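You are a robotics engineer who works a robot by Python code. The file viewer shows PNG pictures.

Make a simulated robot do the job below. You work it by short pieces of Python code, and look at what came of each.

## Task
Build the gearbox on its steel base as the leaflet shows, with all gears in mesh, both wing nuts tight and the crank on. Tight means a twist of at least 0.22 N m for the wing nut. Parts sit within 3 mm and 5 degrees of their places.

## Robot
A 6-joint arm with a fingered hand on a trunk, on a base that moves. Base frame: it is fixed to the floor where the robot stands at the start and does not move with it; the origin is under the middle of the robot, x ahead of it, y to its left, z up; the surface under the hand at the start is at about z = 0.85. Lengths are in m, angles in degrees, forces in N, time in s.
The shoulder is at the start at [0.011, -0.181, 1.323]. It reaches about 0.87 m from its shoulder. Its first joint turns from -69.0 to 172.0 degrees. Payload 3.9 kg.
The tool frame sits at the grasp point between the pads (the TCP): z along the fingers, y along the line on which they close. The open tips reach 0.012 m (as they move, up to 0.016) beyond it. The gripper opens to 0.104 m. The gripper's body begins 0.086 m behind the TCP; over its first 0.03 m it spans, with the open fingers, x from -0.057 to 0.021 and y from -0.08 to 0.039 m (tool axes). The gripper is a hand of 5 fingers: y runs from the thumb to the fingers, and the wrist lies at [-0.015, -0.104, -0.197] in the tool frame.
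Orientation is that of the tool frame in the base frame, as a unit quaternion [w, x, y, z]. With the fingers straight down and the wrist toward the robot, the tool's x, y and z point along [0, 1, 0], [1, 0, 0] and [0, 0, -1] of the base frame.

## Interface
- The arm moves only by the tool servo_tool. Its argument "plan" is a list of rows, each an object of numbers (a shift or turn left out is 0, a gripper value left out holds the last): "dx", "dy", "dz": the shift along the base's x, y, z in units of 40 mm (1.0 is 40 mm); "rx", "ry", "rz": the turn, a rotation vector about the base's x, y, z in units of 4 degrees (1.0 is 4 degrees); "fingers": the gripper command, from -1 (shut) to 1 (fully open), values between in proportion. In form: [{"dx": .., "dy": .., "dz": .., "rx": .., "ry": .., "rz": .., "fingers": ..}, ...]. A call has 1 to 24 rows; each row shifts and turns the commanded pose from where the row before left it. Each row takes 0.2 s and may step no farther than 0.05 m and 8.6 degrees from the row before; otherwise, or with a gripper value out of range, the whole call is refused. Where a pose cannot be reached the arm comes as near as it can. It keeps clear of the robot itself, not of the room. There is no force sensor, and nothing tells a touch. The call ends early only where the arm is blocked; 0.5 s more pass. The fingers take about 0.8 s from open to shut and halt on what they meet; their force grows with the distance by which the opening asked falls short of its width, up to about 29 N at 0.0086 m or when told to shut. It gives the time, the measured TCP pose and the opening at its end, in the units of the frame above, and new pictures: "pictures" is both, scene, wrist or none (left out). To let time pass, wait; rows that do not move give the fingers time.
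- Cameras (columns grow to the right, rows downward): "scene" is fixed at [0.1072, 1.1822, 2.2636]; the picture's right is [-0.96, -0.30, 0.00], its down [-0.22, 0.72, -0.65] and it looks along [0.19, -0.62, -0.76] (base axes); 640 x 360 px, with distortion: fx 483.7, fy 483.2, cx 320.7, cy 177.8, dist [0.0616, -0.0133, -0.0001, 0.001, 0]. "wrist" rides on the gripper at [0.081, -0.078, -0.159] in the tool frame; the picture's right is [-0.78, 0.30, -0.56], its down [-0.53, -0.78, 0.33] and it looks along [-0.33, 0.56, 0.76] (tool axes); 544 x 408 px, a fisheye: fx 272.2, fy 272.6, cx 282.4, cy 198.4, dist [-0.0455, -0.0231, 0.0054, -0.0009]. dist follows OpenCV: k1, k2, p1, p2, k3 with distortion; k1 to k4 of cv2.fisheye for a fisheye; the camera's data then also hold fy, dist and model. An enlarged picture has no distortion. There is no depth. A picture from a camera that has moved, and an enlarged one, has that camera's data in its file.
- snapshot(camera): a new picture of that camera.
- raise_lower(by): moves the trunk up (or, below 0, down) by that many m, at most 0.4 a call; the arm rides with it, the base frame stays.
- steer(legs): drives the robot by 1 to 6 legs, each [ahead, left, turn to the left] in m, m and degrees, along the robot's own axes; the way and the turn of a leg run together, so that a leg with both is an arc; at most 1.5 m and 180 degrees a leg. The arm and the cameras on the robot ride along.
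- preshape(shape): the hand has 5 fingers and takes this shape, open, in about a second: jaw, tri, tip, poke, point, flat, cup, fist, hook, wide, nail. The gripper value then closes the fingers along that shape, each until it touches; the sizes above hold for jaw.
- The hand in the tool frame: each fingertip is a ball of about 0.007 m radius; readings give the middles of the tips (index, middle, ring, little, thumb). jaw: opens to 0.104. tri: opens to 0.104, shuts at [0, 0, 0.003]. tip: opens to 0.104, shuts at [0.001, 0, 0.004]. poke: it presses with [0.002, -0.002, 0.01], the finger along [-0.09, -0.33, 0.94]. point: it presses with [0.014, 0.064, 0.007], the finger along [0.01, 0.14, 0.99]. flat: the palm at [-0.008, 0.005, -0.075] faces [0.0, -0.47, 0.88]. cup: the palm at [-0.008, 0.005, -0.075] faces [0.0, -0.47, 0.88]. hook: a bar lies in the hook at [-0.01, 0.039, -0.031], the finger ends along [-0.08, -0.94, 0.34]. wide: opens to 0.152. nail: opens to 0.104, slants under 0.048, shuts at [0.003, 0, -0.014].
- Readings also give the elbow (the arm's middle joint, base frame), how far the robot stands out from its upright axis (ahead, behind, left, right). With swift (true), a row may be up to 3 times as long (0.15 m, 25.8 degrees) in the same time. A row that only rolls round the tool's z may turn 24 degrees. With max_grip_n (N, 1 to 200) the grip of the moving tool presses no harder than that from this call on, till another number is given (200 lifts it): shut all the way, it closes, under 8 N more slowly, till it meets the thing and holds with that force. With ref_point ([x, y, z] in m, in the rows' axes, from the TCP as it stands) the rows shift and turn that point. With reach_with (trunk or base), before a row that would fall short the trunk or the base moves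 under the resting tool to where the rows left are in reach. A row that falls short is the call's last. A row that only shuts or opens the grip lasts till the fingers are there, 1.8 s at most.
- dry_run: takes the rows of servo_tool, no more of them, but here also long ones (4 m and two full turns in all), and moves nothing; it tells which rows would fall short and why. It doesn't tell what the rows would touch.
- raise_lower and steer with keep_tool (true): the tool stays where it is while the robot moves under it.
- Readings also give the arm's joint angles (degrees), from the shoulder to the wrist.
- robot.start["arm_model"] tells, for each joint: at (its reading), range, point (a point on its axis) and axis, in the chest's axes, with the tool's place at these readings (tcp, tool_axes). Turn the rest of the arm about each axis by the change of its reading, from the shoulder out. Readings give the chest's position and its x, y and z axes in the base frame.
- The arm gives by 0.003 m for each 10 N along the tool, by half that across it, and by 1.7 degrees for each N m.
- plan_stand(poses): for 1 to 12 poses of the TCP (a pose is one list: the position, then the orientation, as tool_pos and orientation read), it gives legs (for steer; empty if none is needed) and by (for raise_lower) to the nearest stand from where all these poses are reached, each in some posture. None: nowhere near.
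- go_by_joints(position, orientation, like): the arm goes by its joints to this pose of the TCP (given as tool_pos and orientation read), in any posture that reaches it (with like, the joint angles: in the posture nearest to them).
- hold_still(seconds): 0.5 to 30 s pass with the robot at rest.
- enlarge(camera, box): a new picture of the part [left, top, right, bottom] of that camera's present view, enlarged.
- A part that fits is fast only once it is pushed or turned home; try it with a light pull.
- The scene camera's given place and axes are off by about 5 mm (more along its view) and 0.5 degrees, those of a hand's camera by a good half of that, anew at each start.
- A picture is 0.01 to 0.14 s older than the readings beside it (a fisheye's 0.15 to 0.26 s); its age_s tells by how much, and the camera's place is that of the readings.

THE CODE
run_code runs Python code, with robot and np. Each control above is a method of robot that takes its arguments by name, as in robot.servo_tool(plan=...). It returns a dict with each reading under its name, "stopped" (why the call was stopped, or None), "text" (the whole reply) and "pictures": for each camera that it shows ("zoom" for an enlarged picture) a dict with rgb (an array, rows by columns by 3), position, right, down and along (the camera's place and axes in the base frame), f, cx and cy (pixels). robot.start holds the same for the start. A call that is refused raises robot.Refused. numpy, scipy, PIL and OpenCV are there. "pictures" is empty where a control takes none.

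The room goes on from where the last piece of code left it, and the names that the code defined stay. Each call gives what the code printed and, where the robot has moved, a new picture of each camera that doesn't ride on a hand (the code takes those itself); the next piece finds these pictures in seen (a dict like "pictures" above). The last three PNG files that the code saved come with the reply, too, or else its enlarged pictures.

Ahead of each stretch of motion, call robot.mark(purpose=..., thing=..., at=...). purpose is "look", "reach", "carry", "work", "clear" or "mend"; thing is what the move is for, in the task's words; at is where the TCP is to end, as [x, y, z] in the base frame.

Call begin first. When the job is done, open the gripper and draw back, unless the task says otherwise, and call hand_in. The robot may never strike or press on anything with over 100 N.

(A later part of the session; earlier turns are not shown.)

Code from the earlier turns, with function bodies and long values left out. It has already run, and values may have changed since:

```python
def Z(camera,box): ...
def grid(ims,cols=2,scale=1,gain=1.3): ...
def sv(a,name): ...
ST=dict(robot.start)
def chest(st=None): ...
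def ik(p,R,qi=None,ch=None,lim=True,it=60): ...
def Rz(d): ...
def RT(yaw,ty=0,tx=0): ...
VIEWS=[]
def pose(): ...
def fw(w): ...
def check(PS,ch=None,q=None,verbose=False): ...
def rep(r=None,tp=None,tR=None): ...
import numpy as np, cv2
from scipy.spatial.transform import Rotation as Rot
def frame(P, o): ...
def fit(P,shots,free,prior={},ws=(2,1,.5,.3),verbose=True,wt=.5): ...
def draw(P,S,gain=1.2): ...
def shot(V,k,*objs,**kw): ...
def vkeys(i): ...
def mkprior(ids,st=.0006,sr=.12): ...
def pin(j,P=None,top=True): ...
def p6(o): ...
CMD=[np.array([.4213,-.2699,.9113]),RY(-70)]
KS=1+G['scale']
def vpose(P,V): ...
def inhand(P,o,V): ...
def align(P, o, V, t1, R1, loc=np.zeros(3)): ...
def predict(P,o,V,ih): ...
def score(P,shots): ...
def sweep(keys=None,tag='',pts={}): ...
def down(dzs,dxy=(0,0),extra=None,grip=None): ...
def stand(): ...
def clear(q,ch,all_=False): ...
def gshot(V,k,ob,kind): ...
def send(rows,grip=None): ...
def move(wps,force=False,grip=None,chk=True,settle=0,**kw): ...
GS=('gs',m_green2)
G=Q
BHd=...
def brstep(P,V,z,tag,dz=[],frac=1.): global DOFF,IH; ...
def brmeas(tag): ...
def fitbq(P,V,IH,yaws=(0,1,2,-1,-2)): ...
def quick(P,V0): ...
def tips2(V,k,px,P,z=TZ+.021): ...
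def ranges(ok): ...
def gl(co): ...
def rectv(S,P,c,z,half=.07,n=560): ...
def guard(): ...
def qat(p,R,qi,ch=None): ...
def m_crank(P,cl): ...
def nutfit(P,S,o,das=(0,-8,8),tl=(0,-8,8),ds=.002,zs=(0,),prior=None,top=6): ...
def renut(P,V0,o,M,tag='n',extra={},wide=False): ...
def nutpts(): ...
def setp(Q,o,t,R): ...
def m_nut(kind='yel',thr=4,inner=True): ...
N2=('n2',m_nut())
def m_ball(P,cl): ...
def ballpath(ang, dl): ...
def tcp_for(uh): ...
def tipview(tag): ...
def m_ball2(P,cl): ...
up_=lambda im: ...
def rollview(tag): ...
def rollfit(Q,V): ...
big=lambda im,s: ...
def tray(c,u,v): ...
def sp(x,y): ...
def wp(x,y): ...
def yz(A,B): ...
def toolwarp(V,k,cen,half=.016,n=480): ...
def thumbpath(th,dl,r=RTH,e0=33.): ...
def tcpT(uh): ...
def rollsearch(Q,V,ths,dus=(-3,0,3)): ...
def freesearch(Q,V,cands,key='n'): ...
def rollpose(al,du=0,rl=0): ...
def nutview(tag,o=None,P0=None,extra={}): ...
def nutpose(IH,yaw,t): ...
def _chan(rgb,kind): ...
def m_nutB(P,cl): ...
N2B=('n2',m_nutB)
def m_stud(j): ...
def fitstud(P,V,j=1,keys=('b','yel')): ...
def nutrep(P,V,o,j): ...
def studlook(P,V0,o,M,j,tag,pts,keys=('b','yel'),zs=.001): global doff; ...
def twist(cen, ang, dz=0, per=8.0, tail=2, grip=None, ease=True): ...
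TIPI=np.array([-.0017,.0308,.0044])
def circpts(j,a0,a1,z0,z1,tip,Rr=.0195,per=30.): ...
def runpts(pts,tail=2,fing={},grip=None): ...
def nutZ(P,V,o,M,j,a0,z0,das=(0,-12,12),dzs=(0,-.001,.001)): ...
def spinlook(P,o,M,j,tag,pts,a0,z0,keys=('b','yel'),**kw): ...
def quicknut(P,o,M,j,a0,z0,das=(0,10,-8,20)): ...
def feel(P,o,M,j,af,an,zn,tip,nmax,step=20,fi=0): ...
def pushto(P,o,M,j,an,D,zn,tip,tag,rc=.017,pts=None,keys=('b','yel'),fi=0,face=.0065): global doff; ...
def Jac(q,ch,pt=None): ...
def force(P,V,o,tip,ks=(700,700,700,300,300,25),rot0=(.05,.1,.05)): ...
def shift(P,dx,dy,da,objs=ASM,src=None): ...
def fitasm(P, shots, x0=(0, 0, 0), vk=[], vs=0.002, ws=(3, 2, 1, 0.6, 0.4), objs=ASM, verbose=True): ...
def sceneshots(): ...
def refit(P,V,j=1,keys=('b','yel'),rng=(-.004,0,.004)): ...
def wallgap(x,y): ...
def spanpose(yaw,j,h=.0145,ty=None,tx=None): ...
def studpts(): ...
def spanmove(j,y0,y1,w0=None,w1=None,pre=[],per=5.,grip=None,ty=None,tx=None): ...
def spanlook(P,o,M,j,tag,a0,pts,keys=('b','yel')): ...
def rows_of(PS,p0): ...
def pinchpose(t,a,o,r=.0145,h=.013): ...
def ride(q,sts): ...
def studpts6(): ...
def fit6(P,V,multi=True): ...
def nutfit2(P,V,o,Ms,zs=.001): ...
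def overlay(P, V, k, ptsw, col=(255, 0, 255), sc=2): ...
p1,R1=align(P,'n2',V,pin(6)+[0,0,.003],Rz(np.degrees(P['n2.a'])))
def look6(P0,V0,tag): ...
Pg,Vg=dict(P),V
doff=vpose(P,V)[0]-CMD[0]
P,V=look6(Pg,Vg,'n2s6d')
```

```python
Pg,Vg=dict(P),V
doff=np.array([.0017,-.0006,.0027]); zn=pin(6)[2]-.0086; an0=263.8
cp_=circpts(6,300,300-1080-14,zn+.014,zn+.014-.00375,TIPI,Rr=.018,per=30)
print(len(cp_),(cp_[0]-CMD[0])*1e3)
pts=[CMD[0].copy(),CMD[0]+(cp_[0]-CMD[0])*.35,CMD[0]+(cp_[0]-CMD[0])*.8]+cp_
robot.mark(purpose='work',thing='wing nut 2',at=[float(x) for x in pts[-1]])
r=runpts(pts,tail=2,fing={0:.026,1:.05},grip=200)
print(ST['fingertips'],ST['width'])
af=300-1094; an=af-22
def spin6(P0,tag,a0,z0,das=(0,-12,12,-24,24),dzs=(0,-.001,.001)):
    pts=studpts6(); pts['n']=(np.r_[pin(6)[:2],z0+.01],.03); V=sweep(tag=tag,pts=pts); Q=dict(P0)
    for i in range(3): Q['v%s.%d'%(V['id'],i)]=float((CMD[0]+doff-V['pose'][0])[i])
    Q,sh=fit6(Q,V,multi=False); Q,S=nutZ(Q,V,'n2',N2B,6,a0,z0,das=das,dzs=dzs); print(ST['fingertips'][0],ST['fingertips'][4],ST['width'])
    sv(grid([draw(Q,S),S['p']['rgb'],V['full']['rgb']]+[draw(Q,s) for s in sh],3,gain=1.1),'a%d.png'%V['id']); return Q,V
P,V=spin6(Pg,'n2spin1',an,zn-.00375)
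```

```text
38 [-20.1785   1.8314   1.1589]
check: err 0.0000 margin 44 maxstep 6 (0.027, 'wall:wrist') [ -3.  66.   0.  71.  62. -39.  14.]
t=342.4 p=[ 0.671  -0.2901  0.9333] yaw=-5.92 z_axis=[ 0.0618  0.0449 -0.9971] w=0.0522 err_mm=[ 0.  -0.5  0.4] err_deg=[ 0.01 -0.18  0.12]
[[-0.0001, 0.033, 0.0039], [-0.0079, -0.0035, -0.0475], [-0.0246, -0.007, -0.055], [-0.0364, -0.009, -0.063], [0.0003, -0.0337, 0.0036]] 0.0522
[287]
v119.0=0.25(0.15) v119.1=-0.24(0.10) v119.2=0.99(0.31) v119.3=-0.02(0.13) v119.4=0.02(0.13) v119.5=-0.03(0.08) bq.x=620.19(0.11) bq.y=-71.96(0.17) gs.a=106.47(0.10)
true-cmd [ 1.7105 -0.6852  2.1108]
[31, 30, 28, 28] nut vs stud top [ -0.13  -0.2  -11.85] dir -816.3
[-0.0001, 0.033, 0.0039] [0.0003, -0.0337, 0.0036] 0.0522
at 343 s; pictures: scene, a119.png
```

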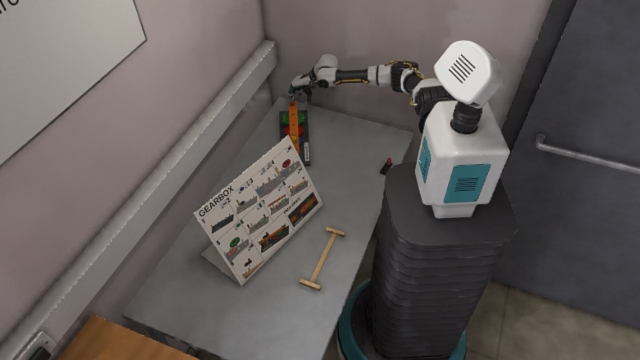

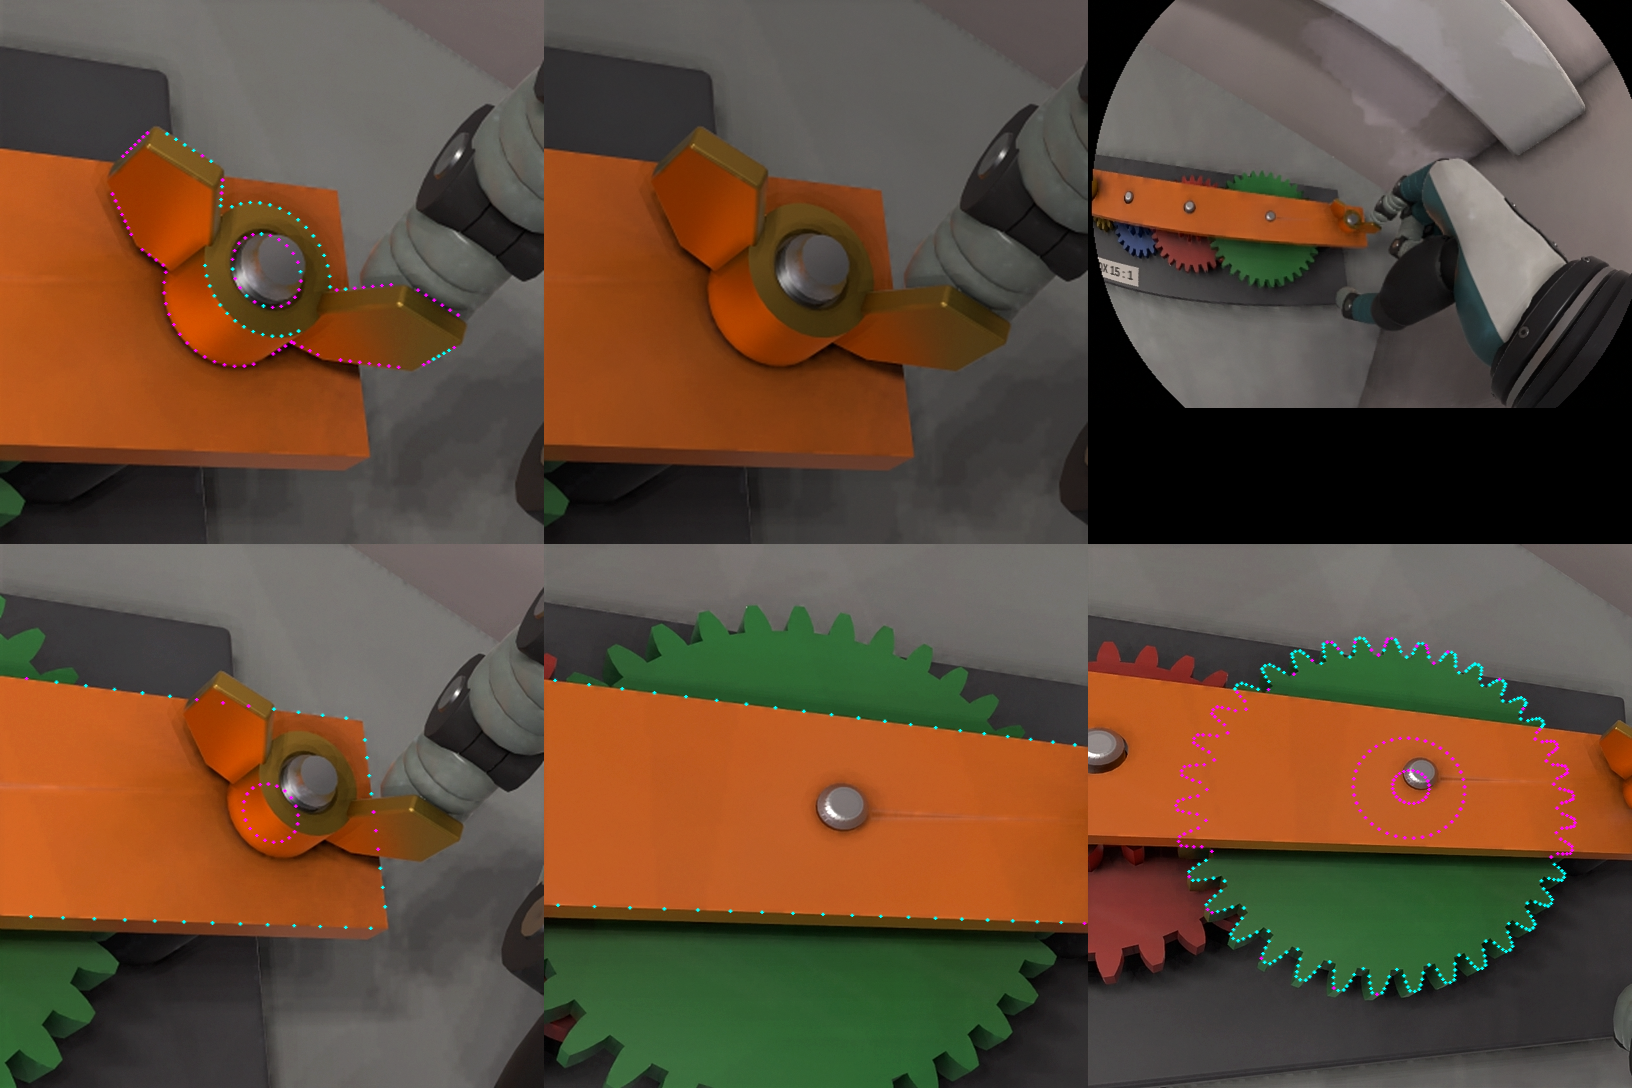

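```python
Pg,Vg=dict(P),V; doff=np.array([.0017,-.0006,.0022]); zn=pin(6)[2]-.0120
cp_=circpts(6,af,af-315,zn+.014,zn+.0135-.0011,TIPI,Rr=.018,per=30)
r=runpts(cp_[1:],tail=2); af-=315; zn-=.0011; an=af-22
P,V=spin6(Pg,'n2spin2',an,zn,das=(0,-12,12))
an=np.degrees(P['n2.a']); print(af,an,af-an)
```

```text
check: err 0.0000 margin 45 maxstep 6 (0.028, 'wall:wrist') [  2.  62.   0.  70.  58. -42.  12.]
t=346.1 p=[ 0.6816 -0.2815  0.9339] yaw=-5.92 z_axis=[ 0.0604  0.0464 -0.9971] w=0.0533 err_mm=[-0.1 -0.5  1.8] err_deg=[ 0.09 -0.1   0.12]
[289]
v120.0=0.14(0.15) v120.1=-0.79(0.10) v120.2=0.85(0.28) v120.3=-0.01(0.13) v120.4=0.03(0.13) v120.5=-0.03(0.09) bq.x=620.23(0.11) bq.y=-71.95(0.15) gs.a=106.47(0.10)
true-cmd [ 1.8544 -0.0284  3.2548]
[31, 30, 29, 29] nut vs stud top [ -0.09  -0.09 -12.96] dir -1123.0
[-0.0018, 0.0342, 0.004] [0.0003, -0.0337, 0.0036] 0.0533
-1109 -1123.009744282006 14.009744282006068
at 346 s; pictures: scene, a120.png
```

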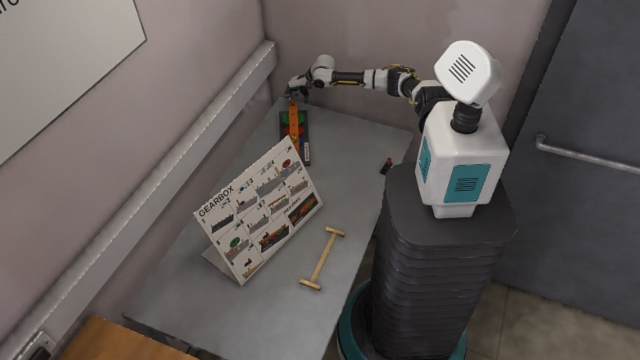

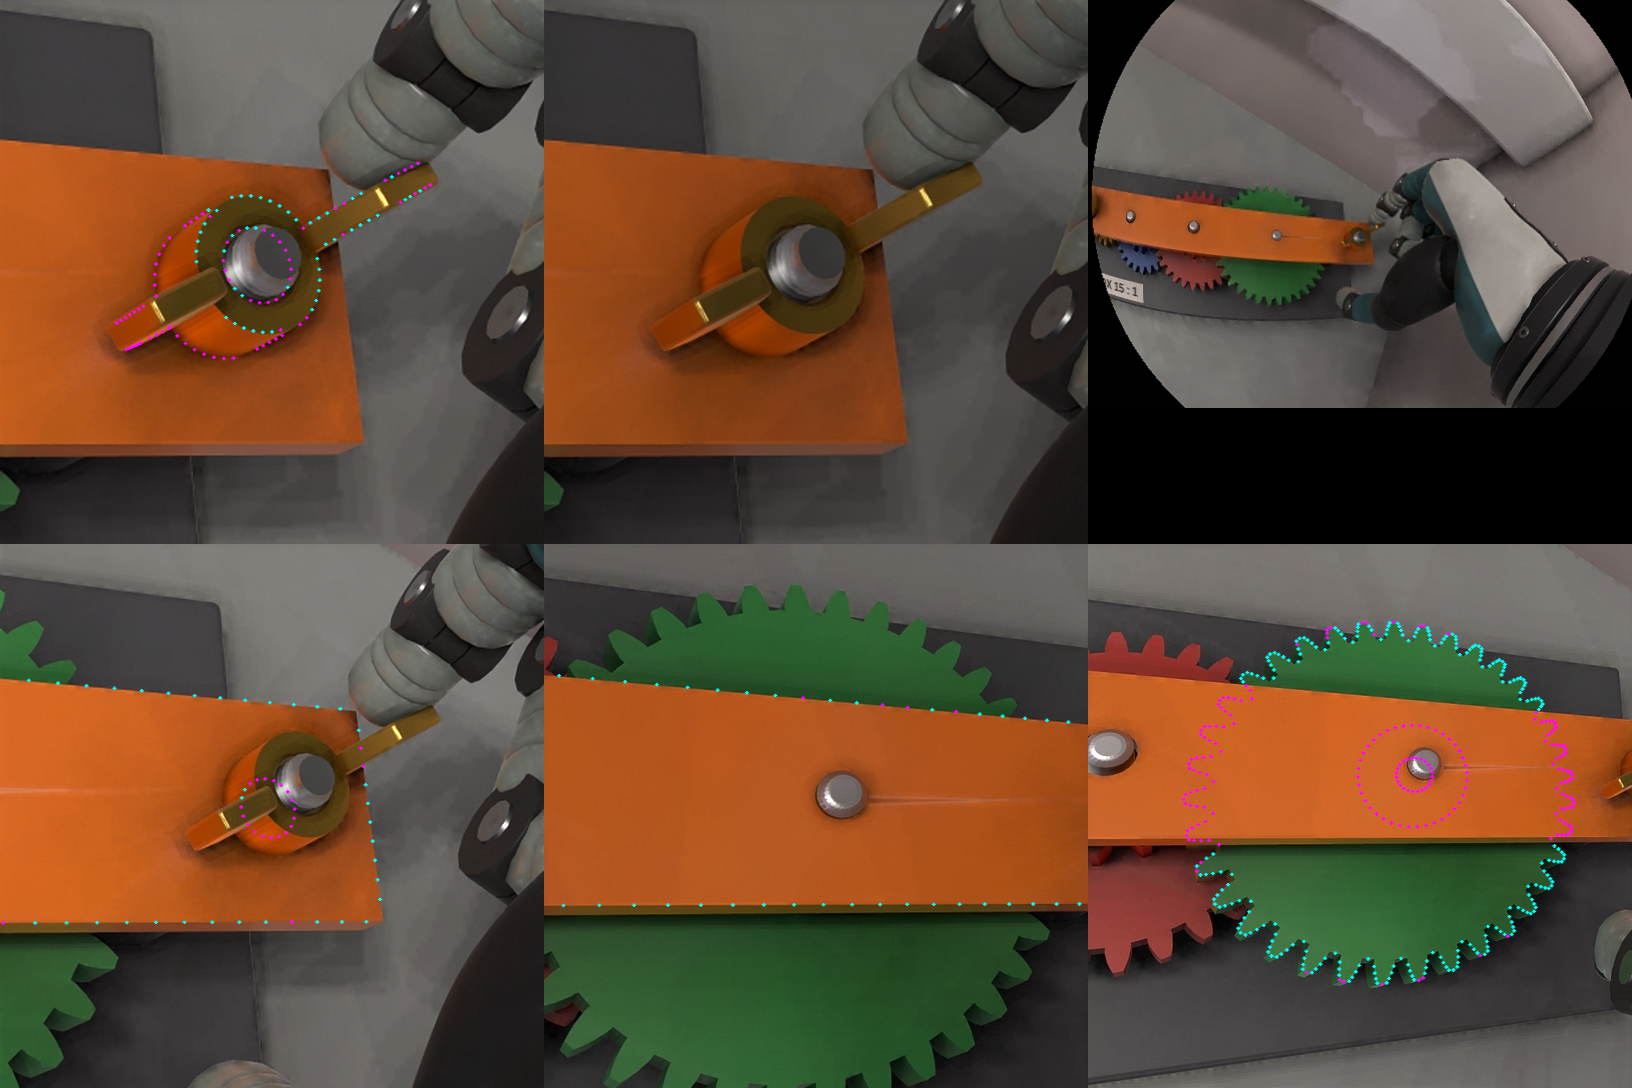

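```python
import cv2
Pg,Vg=dict(P),V
A=VIEWS[119]['full']['rgb']; B_=VIEWS[120]['full']['rgb']
def crop(im,b,s=8): return cv2.resize(im[b[1]:b[3],b[0]:b[2]],None,fx=s,fy=s,interpolation=cv2.INTER_CUBIC)
bx=(270,165,340,235)
sv(np.concatenate([crop(A,bx),crop(B_,bx),crop((A//2+B_//2),bx)],1),'fd.png')
print({k:round(v,4) for k,v in G.items() if k[0]=='n' and '.' not in k or k[0]=='b' and '.' not in k})
ch=chest(); qn=np.array(ST['joint angles'],float)
for yaw in (-10,-5,0,5,10):
    s=''
    for ty in (-8,0,8):
      for tx in (-20,-30):
        q,e=ik(np.array([.69,-.294,.925]),RT(yaw,ty,tx),qn,ch); c=clear(q,ch); s+='\n    (%d,%d) e%.3f %s q %s'%(ty,tx,e,c,np.round(q))
    print(yaw,s)
```

```text
{'bl': np.float64(0.0005), 'blueph': np.float64(0.1304), 'b0': np.float64(-0.0676), 'b1': np.float64(0.2358), 'bw': np.float64(0.017), 'bt': 0.006, 'brh': np.float64(0.0046), 'brb': np.float64(0.0097), 'nro': np.float64(0.0081), 'nri': np.float64(0.0043), 'nh': np.float64(0.0096), 'nt': np.float64(0.0028), 'nAz': np.float64(0.0015), 'nBr': np.float64(0.0128), 'nBz': np.float64(0.0023), 'nCr': np.float64(0.0206), 'nCz': np.float64(0.0102), 'nDr': np.float64(0.0206), 'nDz': np.float64(0.0197), 'nEr': np.float64(0.012), 'nEz': np.float64(0.0197), 'nFr': np.float64(0.0069), 'nrt': np.float64(0.0075)}
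-10 
    (-8,-20) e0.000 (0.058, 'wall:hand') q [ -9.  57.   0.  72.  13. -23.  47.]
    (-8,-30) e0.000 (0.019, 'wall:wrist') q [-12.  61.   0.  57. -80.  -4. 144.]
    (0,-20) e0.000 (0.048, 'wall:hand') q [-10.  59.   0.  71.  25. -18.  45.]
    (0,-30) e0.030 (0.044, 'table:wrist') q [-11.  55.   0.  58. -34.  -1. 100.]
    (8,-20) e0.000 (0.029, 'wall:wrist') q [-11.  61.   0.  70.  41. -14.  38.]
    (8,-30) e0.030 (0.042, 'wall:wrist') q [-12.  55.   0.  64.   7.  -2.  66.]
-5 
    (-8,-20) e0.000 (0.058, 'wall:wrist') q [-10.  59.   0.  71.  22. -19.  38.]
    (-8,-30) e0.026 (0.048, 'table:wrist') q [-11.  56.   0.  57. -35.   1.  92.]
    (0,-20) e0.000 (0.035, 'wall:wrist') q [-11.  61.   0.  71.  39. -15.  30.]
    (0,-30) e0.023 (0.041, 'wall:wrist') q [-12.  55.   0.  63.   5.  -1.  60.]
    (8,-20) e0.000 (0.013, 'wall:wrist') q [-10.  64.   0.  69.  64. -14.  15.]
    (8,-30) e0.000 (0.021, 'wall:wrist') q [-11.  57.   0.  62.  14.   4.  59.]
0 
    (-8,-20) e0.000 (0.042, 'wall:wrist') q [-11.  61.   0.  71.  36. -16.  24.]
    (-8,-30) e0.019 (0.041, 'wall:wrist') q [-12.  56.   0.  63.   4.   1.  52.]
    (0,-20) e0.000 (0.019, 'wall:wrist') q [-10.  63.   0.  70.  60. -15.   9.]
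    (0,-30) e0.000 (0.019, 'wall:wrist') q [-13.  59.   0.  67.  36.   1.  29.]
    (8,-20) e0.000 (-0.001, 'wall:wrist') q [ -7.  66.   0.  66.  90. -17. -13.]
    (8,-30) e0.000 (0.008, 'wall:wrist') q [-10.  69.   0.  62. 141. -10. -61.]
5 
    (-8,-20) e0.000 (0.026, 'wall:wrist') q [-11.  63.   0.  71.  55. -14.   4.]
    (-8,-30) e0.000 (0.018, 'wall:wrist') q [-14.  60.   0.  69.  49.   1.   9.]
    (0,-20) e0.000 (0.005, 'wall:wrist') q [ -8.  66.   0.  68.  85. -17. -17.]
    (0,-30) e0.000 (0.008, 'wall:wrist') q [-10.  69.   0.  63. 141. -11. -70.]
    (8,-20) e0.000 (-0.013, 'wall:wrist') q [ -2.  66.   0.  60. 107. -25. -35.]
    (8,-30) e0.000 (-0.007, 'wall:wrist') q [ -5.  67.   0.  55. 144. -20. -69.]
10 
    (-8,-20) e0.000 (0.011, 'wall:wrist') q [ -9.  66.   0.  70.  80. -16. -21.]
    (-8,-30) e0.000 (0.009, 'wall:wrist') q [-10.  69.   0.  62. 145. -13. -82.]
    (0,-20) e0.000 (-0.007, 'wall:wrist') q [ -4.  66.   0.  62. 104. -23. -39.]
    (0,-30) e0.000 (-0.007, 'wall:wrist') q [ -5.  67.   0.  56. 144. -22. -77.]
    (8,-20) e0.000 (-0.025, 'wall:wrist') q [  5.  65.   0.  52. 113. -34. -48.]
    (8,-30) e0.000 (-0.022, 'wall:wrist') q [  1.  65.   0.  48. 141. -31. -73.]
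at 346 s; pictures: fd.png
```

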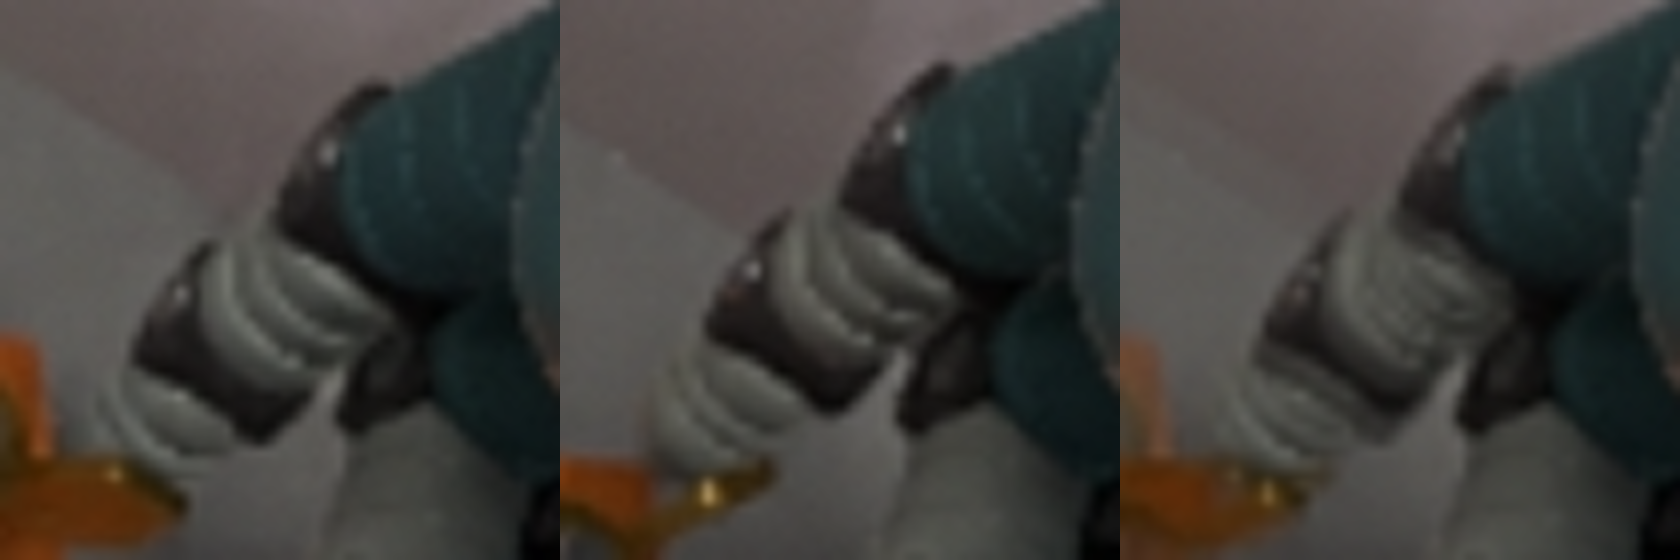

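```python
from scipy.spatial.transform import Slerp
HB=lambda: G['bq.z']+G['bt']*KS
def un():
    a=G['B.a']; return np.array([np.cos(a),np.sin(a),0]),np.array([np.sin(a),-np.cos(a),0])
def tipI(w): return np.array([-.0017,w/2+.0058,.0044])
def tipT(w): return np.array([-.002,-(w/2+.008),.0037])
def cwing(j,a,rc=.0163,h=.0095,face=.0085):
    a=np.radians(a); return np.r_[pin(j)[:2]+rc*np.array([np.cos(a),np.sin(a)])+face*np.array([-np.sin(a),np.cos(a)]),HB()+h]
def tpoint(j,uT,h=-.0025):
    u,n=un(); return np.r_[pin(j)[:2],HB()+h]+uT*u+(G['bw']*KS+.007)*n
def brace(c,T,ty):
    y=(c-T)/np.linalg.norm(c-T); yaw=np.degrees(np.arctan2(y[1],y[0]))
    z=RT(yaw,ty,0)[:,2]; x=np.cross(y,z); x/=np.linalg.norm(x); R=np.c_[x,y,np.cross(x,y)]
    return (c+T)/2-R@np.array([-.0018,-.0011,.0041]),R,np.linalg.norm(c-T)-.0138,yaw,np.degrees(np.arcsin(y[2]))
def boxgap(p):
    t,R=frame(G,'bq'); l=R.T@(p-t)/KS; d=np.maximum(np.maximum([G['b0'],-G['bw'],0]-l,l-[G['b1'],G['bw'],G['bt']]),0); return np.linalg.norm(d)*KS-.007
print(HB(),un())
T6=tpoint(6,.007)
for a in (-70,-85,-100,-110):
    p,R,w,yaw,tl=brace(cwing(6,a),T6,-10); q,e=ik(p,R,qn,ch); print(a,p,round(w,4),round(yaw,1),round(tl,1),np.round(q),round(e,4),clear(q,ch))
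p,R1,w,_,_=brace(cwing(6,-85),T6,-10); w1=w+.004
c0=CMD[0]+doff+CMD[1]@tipI(.05); d0=c0-pin(6); a0=np.degrees(np.arctan2(d0[1],d0[0])); r0=np.hypot(*d0[:2]); c1=cwing(6,-85); d1=c1-pin(6); a1=np.degrees(np.arctan2(d1[1],d1[0])); r1=np.hypot(*d1[:2])
sl=Slerp([0,1],Rot.from_matrix([CMD[1],R1])); PSA=[];WS=[]
N=8
for i in range(1,N+1):
    f=i/N; R=sl(min(1,f*1.25)).as_matrix(); w_=.05+(w1-.05)*f; a=np.radians(a0+(a1-a0)*f); rr=r0+(r1-r0)*f
    c=np.r_[pin(6)[:2]+rr*np.array([np.cos(a),np.sin(a)]),c0[2]+(c1[2]-c0[2])*f]; p=c-R@tipI(w_); PSA.append((p-doff,R)); WS.append(w_)
    print(round(w_,4),'thumb gap %.1f h %.1f index gap %.1f'%(boxgap(p+R@tipT(w_))*1e3,((p+R@tipT(w_))[2]-HB())*1e3,boxgap(c)*1e3))
check(PSA,verbose=True)
```

```text
0.9166271061829947 (array([ 0.3535, -0.9354,  0.    ]), array([-0.9354, -0.3535,  0.    ]))
-70 [ 0.6947 -0.2889  0.924 ] 0.0221 4.6 19.5 [ -9.  59.   0.  71.  34. -17.  21.] 0.0 (0.05, 'wall:wrist')
-85 [ 0.6929 -0.2904  0.924 ] 0.0186 -0.8 21.8 [-10.  57.   0.  70.  14. -17.  42.] 0.0 (0.064, 'wall:hand')
-100 [ 0.6907 -0.2914  0.9239] 0.0147 -5.4 24.9 [-10.  55.   0.  68.  -8. -16.  64.] 0.0 (0.064, 'wall:hand')
-110 [ 0.6891 -0.2917  0.9239] 0.012 -7.9 27.8 [-11.  54.   0.  66. -24. -16.  81.] 0.0 (0.054, 'table:wrist')
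0.0466 thumb gap 20.3 h 8.5 index gap 6.9
0.0431 thumb gap 17.3 h 5.3 index gap 6.2
0.0397 thumb gap 14.7 h 2.4 index gap 5.5
0.0363 thumb gap 12.3 h 0.0 index gap 4.8
0.0329 thumb gap 10.0 h -2.0 index gap 4.2
0.0294 thumb gap 7.7 h -3.7 index gap 3.5
0.026 thumb gap 5.7 h -3.9 index gap 2.8
0.0226 thumb gap 3.8 h -3.3 index gap 2.2
[ 0.6828 -0.2823  0.93  ] [ -2.  63.   0.  72.  54. -37.  16.] 0.0 (0.043, 'wall:wrist')
[ 0.6838 -0.2836  0.928 ] [ -5.  63.   0.  73.  49. -33.  20.] 0.0 (0.047, 'wall:wrist')
[ 0.6849 -0.2848  0.9262] [ -7.  62.   0.  74.  43. -29.  24.] 0.0 (0.052, 'wall:wrist')
[ 0.6859 -0.286   0.9245] [ -9.  61.   0.  74.  35. -25.  29.] 0.0 (0.057, 'wall:wrist')
[ 0.6868 -0.2872  0.9231] [-10.  59.   0.  73.  26. -21.  35.] 0.0 (0.061, 'wall:wrist')
[ 0.6878 -0.2883  0.9218] [-11.  58.   0.  72.  16. -18.  42.] 0.0 (0.065, 'wall:hand')
[ 0.6886 -0.2891  0.9214] [-11.  57.   0.  71.  11. -16.  45.] 0.0 (0.065, 'wall:hand')
[ 0.6892 -0.2898  0.9213] [-11.  57.   0.  71.  12. -16.  45.] 0.0 (0.065, 'wall:hand')
check: err 0.0000 margin 55 maxstep 11 (0.043, 'wall:wrist') [-11.  57.   0.  71.  12. -16.  45.]
at 346 s; pictures: none, as the robot has not moved
```

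```python
rows=rows_of(PSA,CMD)
for row,w_ in zip(rows,WS): row['fingers']=fw(w_)
r,ok=send(rows+[{'dz':0}]*2,grip=12)
if ok: CMD[:]=PSA[-1]
rep(r,*CMD); print(ST['joint angles'])
zn=pin(6)[2]-.0131
P,V=spin6(Pg,'n2br1',-68,zn,das=(0,-10,10,20),dzs=(0,))
tp,Rv=vpose(P,V); print('thumb nominal gap',boxgap(tp+Rv@tipT(WS[-1]))*1e3,'h',((tp+Rv@tipT(WS[-1]))[2]-HB())*1e3)
```

```text
t=348.4 p=[ 0.6899 -0.2909  0.9228] yaw=-2.98 z_axis=[ 0.3604 -0.1921 -0.9128] w=0.0236 err_mm=[ 0.7 -1.1  1.5] err_deg=[ 0.01  0.05 -0.16]
[-11.3, 57.7, 0.0, 71.3, 10.6, -16.4, 46.5]
[214]
v121.0=1.15(0.23) v121.1=0.29(0.10) v121.2=-0.30(0.24) v121.3=0.01(0.12) v121.4=0.04(0.12) v121.5=-0.08(0.12) bq.x=621.11(0.15) bq.y=-71.52(0.25) gs.a=106.42(0.15)
true-cmd [ 1.3009 -0.8127  1.7434]
[32, 10, 7, 7] nut vs stud top [ -0.09  -0.09 -13.92] dir -89.6
[-0.0002, 0.0192, 0.0045] [-0.0007, -0.019, 0.0031] 0.0236
thumb nominal gap 4.217421630639553 h -3.773617254328121
at 348 s; pictures: scene, a121.png
```

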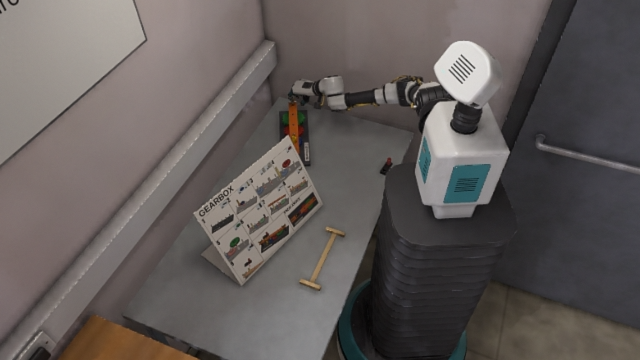

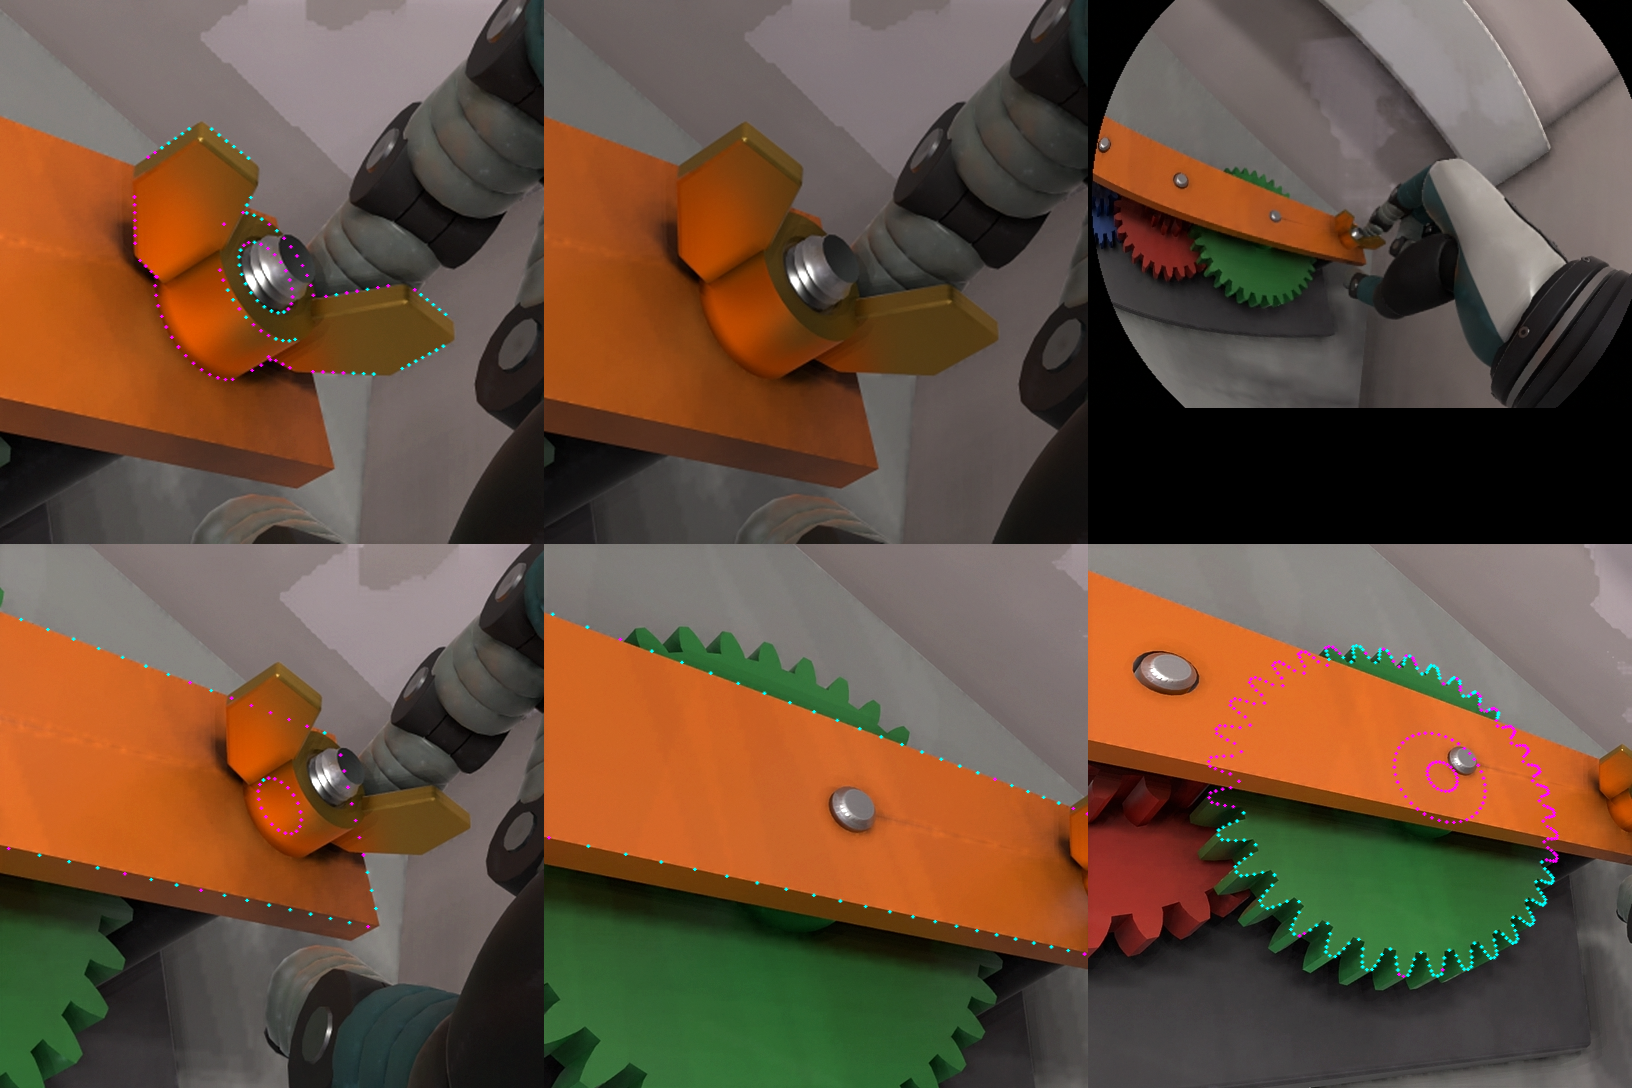

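```python
Pg,Vg=dict(P),V; doff=np.array([.0014,-.0007,.0019]); W6=WS[-1]
FBOX=[262,190,330,258]
def fz(): return Z('wrist',FBOX)['rgb']
FZ={'ref':fz()}
def fdef(im,ref=None,box=None):
    ref=FZ['ref'] if ref is None else ref; y0,y1,x0,x1=box or FT
    g=lambda a:cv2.GaussianBlur(cv2.cvtColor(a,cv2.COLOR_RGB2GRAY).astype(np.float32),(0,0),1.5)
    m=cv2.matchTemplate(g(im),g(ref)[y0:y1,x0:x1],cv2.TM_CCOEFF_NORMED); _,mx,_,loc=cv2.minMaxLoc(m)
    return np.array([loc[0]-x0,loc[1]-y0]),round(mx,2)
sv(FZ['ref'],'fref.png'); print(FZ['ref'].shape)
def arcpush(j,a0,a1,R1,w,h0=.0095,h1=.012,rc=.0168,per=9,grip=None,tail=2):
    n=int(np.ceil(abs(a1-a0)/per)); sl=Slerp([0,1],Rot.from_matrix([CMD[1],R1])); PS=[]
    n=max(n,int(np.ceil(np.degrees(Rot.from_matrix(R1@CMD[1].T).magnitude())/5)))
    for f in np.linspace(0,1,n+1)[1:]:
        R=sl(f).as_matrix(); PS.append((cwing(j,a0+(a1-a0)*f,rc,h0+(h1-h0)*f)-R@tipI(w)-doff,R))
    print('thumb gap',[round(boxgap(p+doff+R@tipT(w))*1e3,1) for p,R in PS]); assert check(PS)
    r,ok=send(rows_of(PS,CMD)+[{'dz':0}]*tail,grip)
    if ok: CMD[:]=PS[-1]
    rep(r,*CMD); return r
R6p=RT(-4,-6,-8)
r=arcpush(6,-85,-112,R6p,W6)
zn=pin(6)[2]-.0136
P,V=spin6(Pg,'n2p1',-112,zn,das=(0,-8,8),dzs=(0,)); FZ[V['id']]=fz(); sv(np.concatenate([FZ['ref'],FZ[V['id']]],1),'fz1.png')
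```

```text
(544, 544, 3)
thumb gap [np.float64(7.5), np.float64(11.3), np.float64(15.3)]
check: err 0.0000 margin 57 maxstep 16 (0.051, 'wall:wrist') [ -4.  62.   0.  73.  45. -35.  18.]
t=349.9 p=[ 0.6831 -0.2937  0.9292] yaw=-3.58 z_axis=[ 0.136  -0.1128 -0.9843] w=0.0241 err_mm=[ 1.9 -1.1  0.7] err_deg=[ 0.01 -0.25  0.02]
[238]
v122.0=0.52(0.19) v122.1=-0.74(0.09) v122.2=0.09(0.28) v122.3=0.03(0.12) v122.4=-0.00(0.13) v122.5=-0.10(0.11) bq.x=621.12(0.14) bq.y=-71.53(0.20) gs.a=106.31(0.12)
true-cmd [ 0.8901 -1.1416  1.676 ]
[34, 25, 18] nut vs stud top [ -0.17  -0.24 -13.55] dir -99.1
[0.0, 0.0202, 0.0033] [-0.0007, -0.019, 0.0031] 0.0241
at 350 s; pictures: scene, fref.png, a122.png, fz1.png
```

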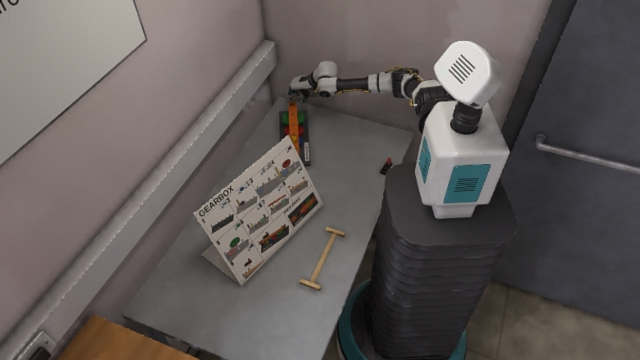

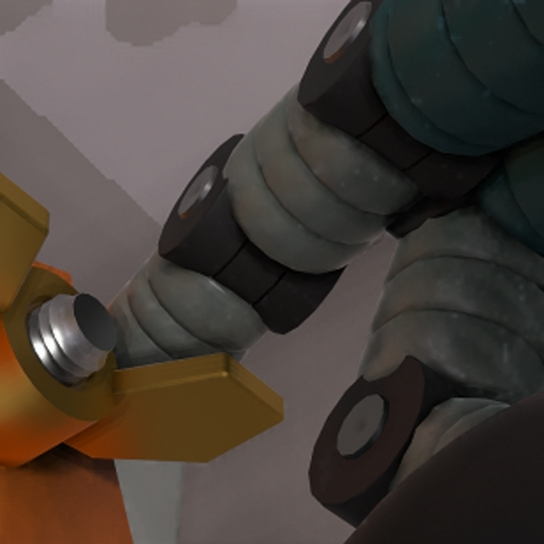

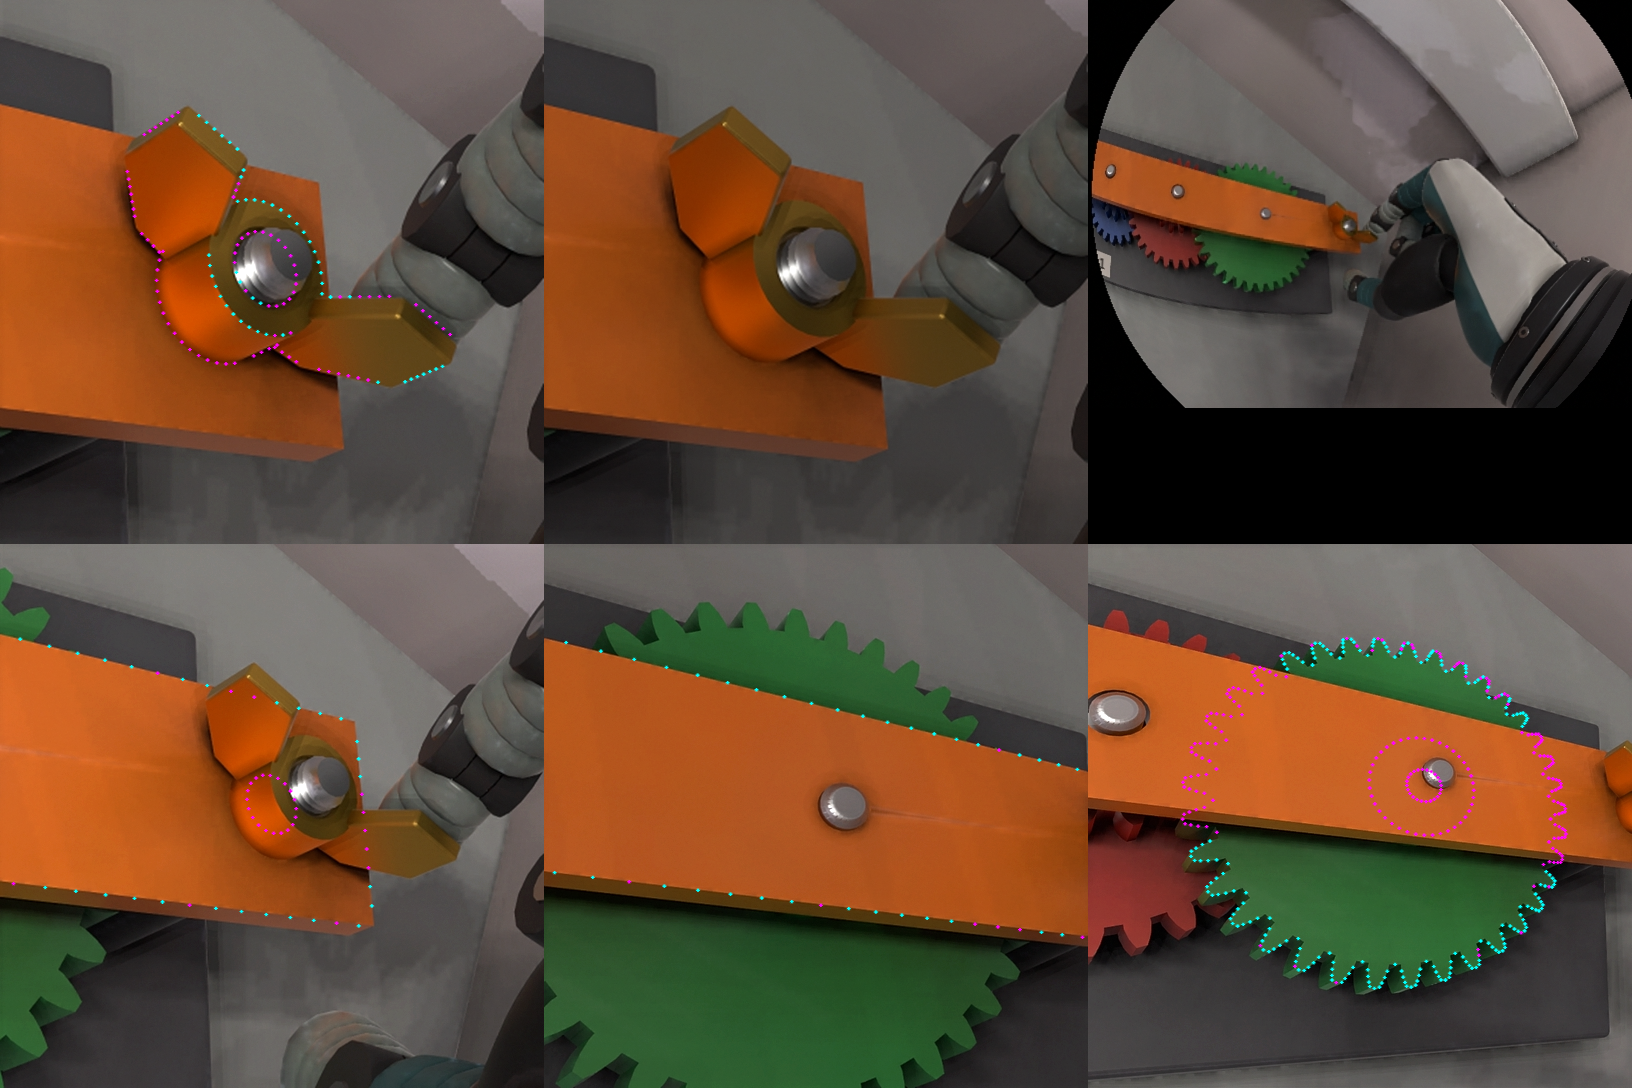

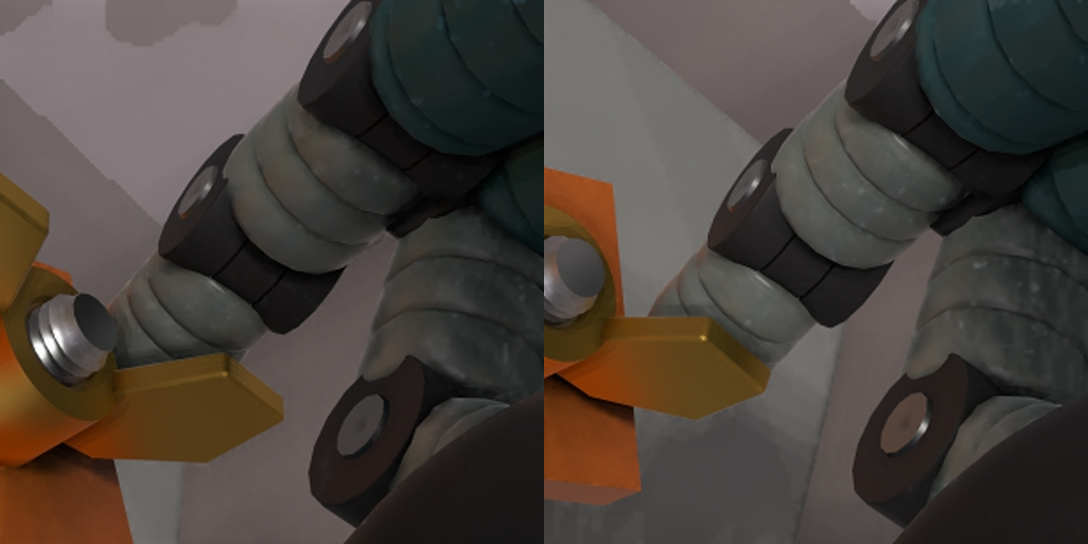

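```python
Pg,Vg=dict(P),V
tp,Rv=vpose(P,V); t,Rn=frame(P,'n2'); print('tip in nut',Rn.T@(tp+Rv@tipI(W6)-t)*1e3)
print(ST['joint angles'])
u,n=un()
for vid in (118,119,120,121,122):
    Vx=VIEWS[vid]; Q=dict(P)
    for k in vkeys(vid): Q.setdefault(k,0)
    Q.update({k:G[k] for k in p6('bq')+p6('gs') if k in G}); vk=vkeys(vid)
    sh=[shot(Vx,k,BHd) for k in ('b','b5')]
    pr={k:((Q[k],.002) if i<3 else (0,np.radians(.15))) for i,k in enumerate(vk)}
    Q,SD=fit(Q,sh,vk,pr,ws=(2,1.2,.7,.4),verbose=False)
    sg=[gshot(Vx,'gs',GS,'green')]; Q,SD2=fit(Q,sg,['gs.x','gs.y','gs.z','gs.a'],{},ws=(2,1.2,.7,.4),verbose=False)
    a0={118:83.8,119:83.7,120:137,121:90.4,122:80.9}[vid]; z0={118:-.0085,119:-.012,120:-.013,121:-.0135,122:-.0135}[vid]
    Q.update({'n2.x':pin(6)[0],'n2.y':pin(6)[1],'n2.z':pin(6)[2]+z0,'n2.a':np.radians(a0),'n2.rx':0,'n2.ry':0})
    Sn=[shot(Vx,'n',N2),shot(Vx,'n',N2B)]; Q,SD3=fit(Q,Sn,['n2.x','n2.y','n2.z','n2.a'],{},ws=(2,1.2,.7,.4),verbose=False)
    dg=frame(Q,'gs')[0]-frame(G,'gs')[0]; dn=frame(Q,'n2')[0]-pin(6)
    print(vid,'view',np.round([Q[k]*1e3 for k in vk[:3]],2),'gear u,n,z',np.round([dg@u*1e3,dg@n*1e3,dg[2]*1e3],2),'a %.2f'%np.degrees(Q['gs.a']),'nut u,n,z',np.round([dn@u*1e3,dn@n*1e3,dn[2]*1e3],2),'dir %.1f'%np.degrees(Q['n2.a']))
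```

```text
tip in nut [18.5588  4.2491 10.9546]
[-5.6, 62.9, 0.0, 74.1, 44.3, -34.6, 20.5]
118 view [ 0.92 -0.29  2.32] gear u,n,z [-0.36 -0.17  0.83] a 106.51 nut u,n,z [ 0.1  -0.24 -7.92] dir 83.6
119 view [0.41 0.15 1.37] gear u,n,z [-0.35 -0.27  0.57] a 106.48 nut u,n,z [  0.12  -0.29 -12.08] dir 83.0
120 view [ 0.18 -0.29  1.4 ] gear u,n,z [-0.47 -0.24  0.66] a 106.47 nut u,n,z [ -0.29  -0.19 -12.56] dir 136.6
121 view [-0.19  0.25  0.15] gear u,n,z [-0.3   1.08  0.29] a 106.32 nut u,n,z [  0.15   1.06 -13.84] dir 89.8
122 view [-0.59 -0.72  0.68] gear u,n,z [-0.39  0.98  0.56] a 106.25 nut u,n,z [ -0.     1.04 -13.53] dir 80.1
at 350 s; pictures: none, as the robot has not moved
```

```python
u,n=un()
G['bq.x0'],G['bq.y0']=G['bq.x'],G['bq.y']
def st6(P0,tag,a0,w,z0=None,das=(0,-8,8)):
    z0=z0 or pin(6)[2]-.0137
    pts=studpts6(); pts['n']=(np.r_[pin(6)[:2],z0+.01],.03); V=sweep(tag=tag,pts=pts); Q=dict(P0); FZ[V['id']]=fz()
    for i in range(3): Q['v%s.%d'%(V['id'],i)]=float((CMD[0]+doff-V['pose'][0])[i])
    sh=[shot(V,k,BHd) for k in ('b','b5')]+[gshot(V,'gs',GS,'green')]; vk=vkeys(V['id'])
    pr=mkprior([V['id']],.003,.15); pr={k:((Q.get(k,0),v[1]) if k.startswith('v') else v) for k,v in pr.items()}
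    pr.update({'bq.x':(Q['bq.x'],.001),'bq.y':(Q['bq.y'],.001),'gs.a':(G['gs.a'],.02)})
    Q,SD=fit(Q,sh,vk+['bq.x','bq.y','gs.a'],pr,ws=(3,2,1.2,.7,.4),verbose=False); score(Q,sh)
    Q,S=nutZ(Q,V,'n2',N2B,6,a0,z0,das=das,dzs=(0,)); tp,Rv=vpose(Q,V); t,Rn=frame(Q,'n2')
    print('true-cmd',np.round((tp-CMD[0])*1e3,2),'rot',np.round(np.degrees(Rot.from_matrix(Rv@CMD[1].T).as_rotvec()),2),'read-cmd',np.round((pose()[0]-CMD[0])*1e3,1),'bq',round(Q['bq.x']*1e3,2),round(Q['bq.y']*1e3,2),'tip in nut',np.round(Rn.T@(tp+Rv@tipI(w)-t)*1e3,1),'finger px',fdef(FZ[V['id']]),ST['fingertips'][0],ST['width'])
    sv(grid([draw(Q,S),FZ[V['id']],draw(Q,sh[0])],3,gain=1.1),'a%d.png'%V['id']); return Q,V
FT=(160,260,165,260)
print(fdef(FZ[122]))
r=arcpush(6,-112,-132,R6p,W6,h0=.012,h1=.0125,per=7)
P,V=st6(Pg,'n2p2',-118,W6)
```

```text
(array([ 3, -4]), 0.97)
thumb gap [np.float64(17.3), np.float64(19.3), np.float64(21.1)]
check: err 0.0000 margin 58 maxstep 1 (0.051, 'wall:wrist') [ -8.  64.   0.  75.  44. -34.  22.]
t=351.5 p=[ 0.677  -0.2938  0.9318] yaw=-3.58 z_axis=[ 0.1359 -0.1156 -0.984 ] w=0.0227 err_mm=[ 2.3 -1.8  2.8] err_deg=[-0.15 -0.25  0.  ]
[30, 23, 22] nut vs stud top [ -0.1   -0.16 -13.5 ] dir -120.9
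true-cmd [ 2.09 -1.18  2.59] rot [-0.   -0.3  -0.09] read-cmd [ 2.3 -1.8  2.8] bq 621.19 -71.34 tip in nut [18.   6.  12.3] finger px (array([5, 7]), 0.97) [-0.0003, 0.0185, 0.0042] 0.0227
at 351 s; pictures: scene, a123.png
```

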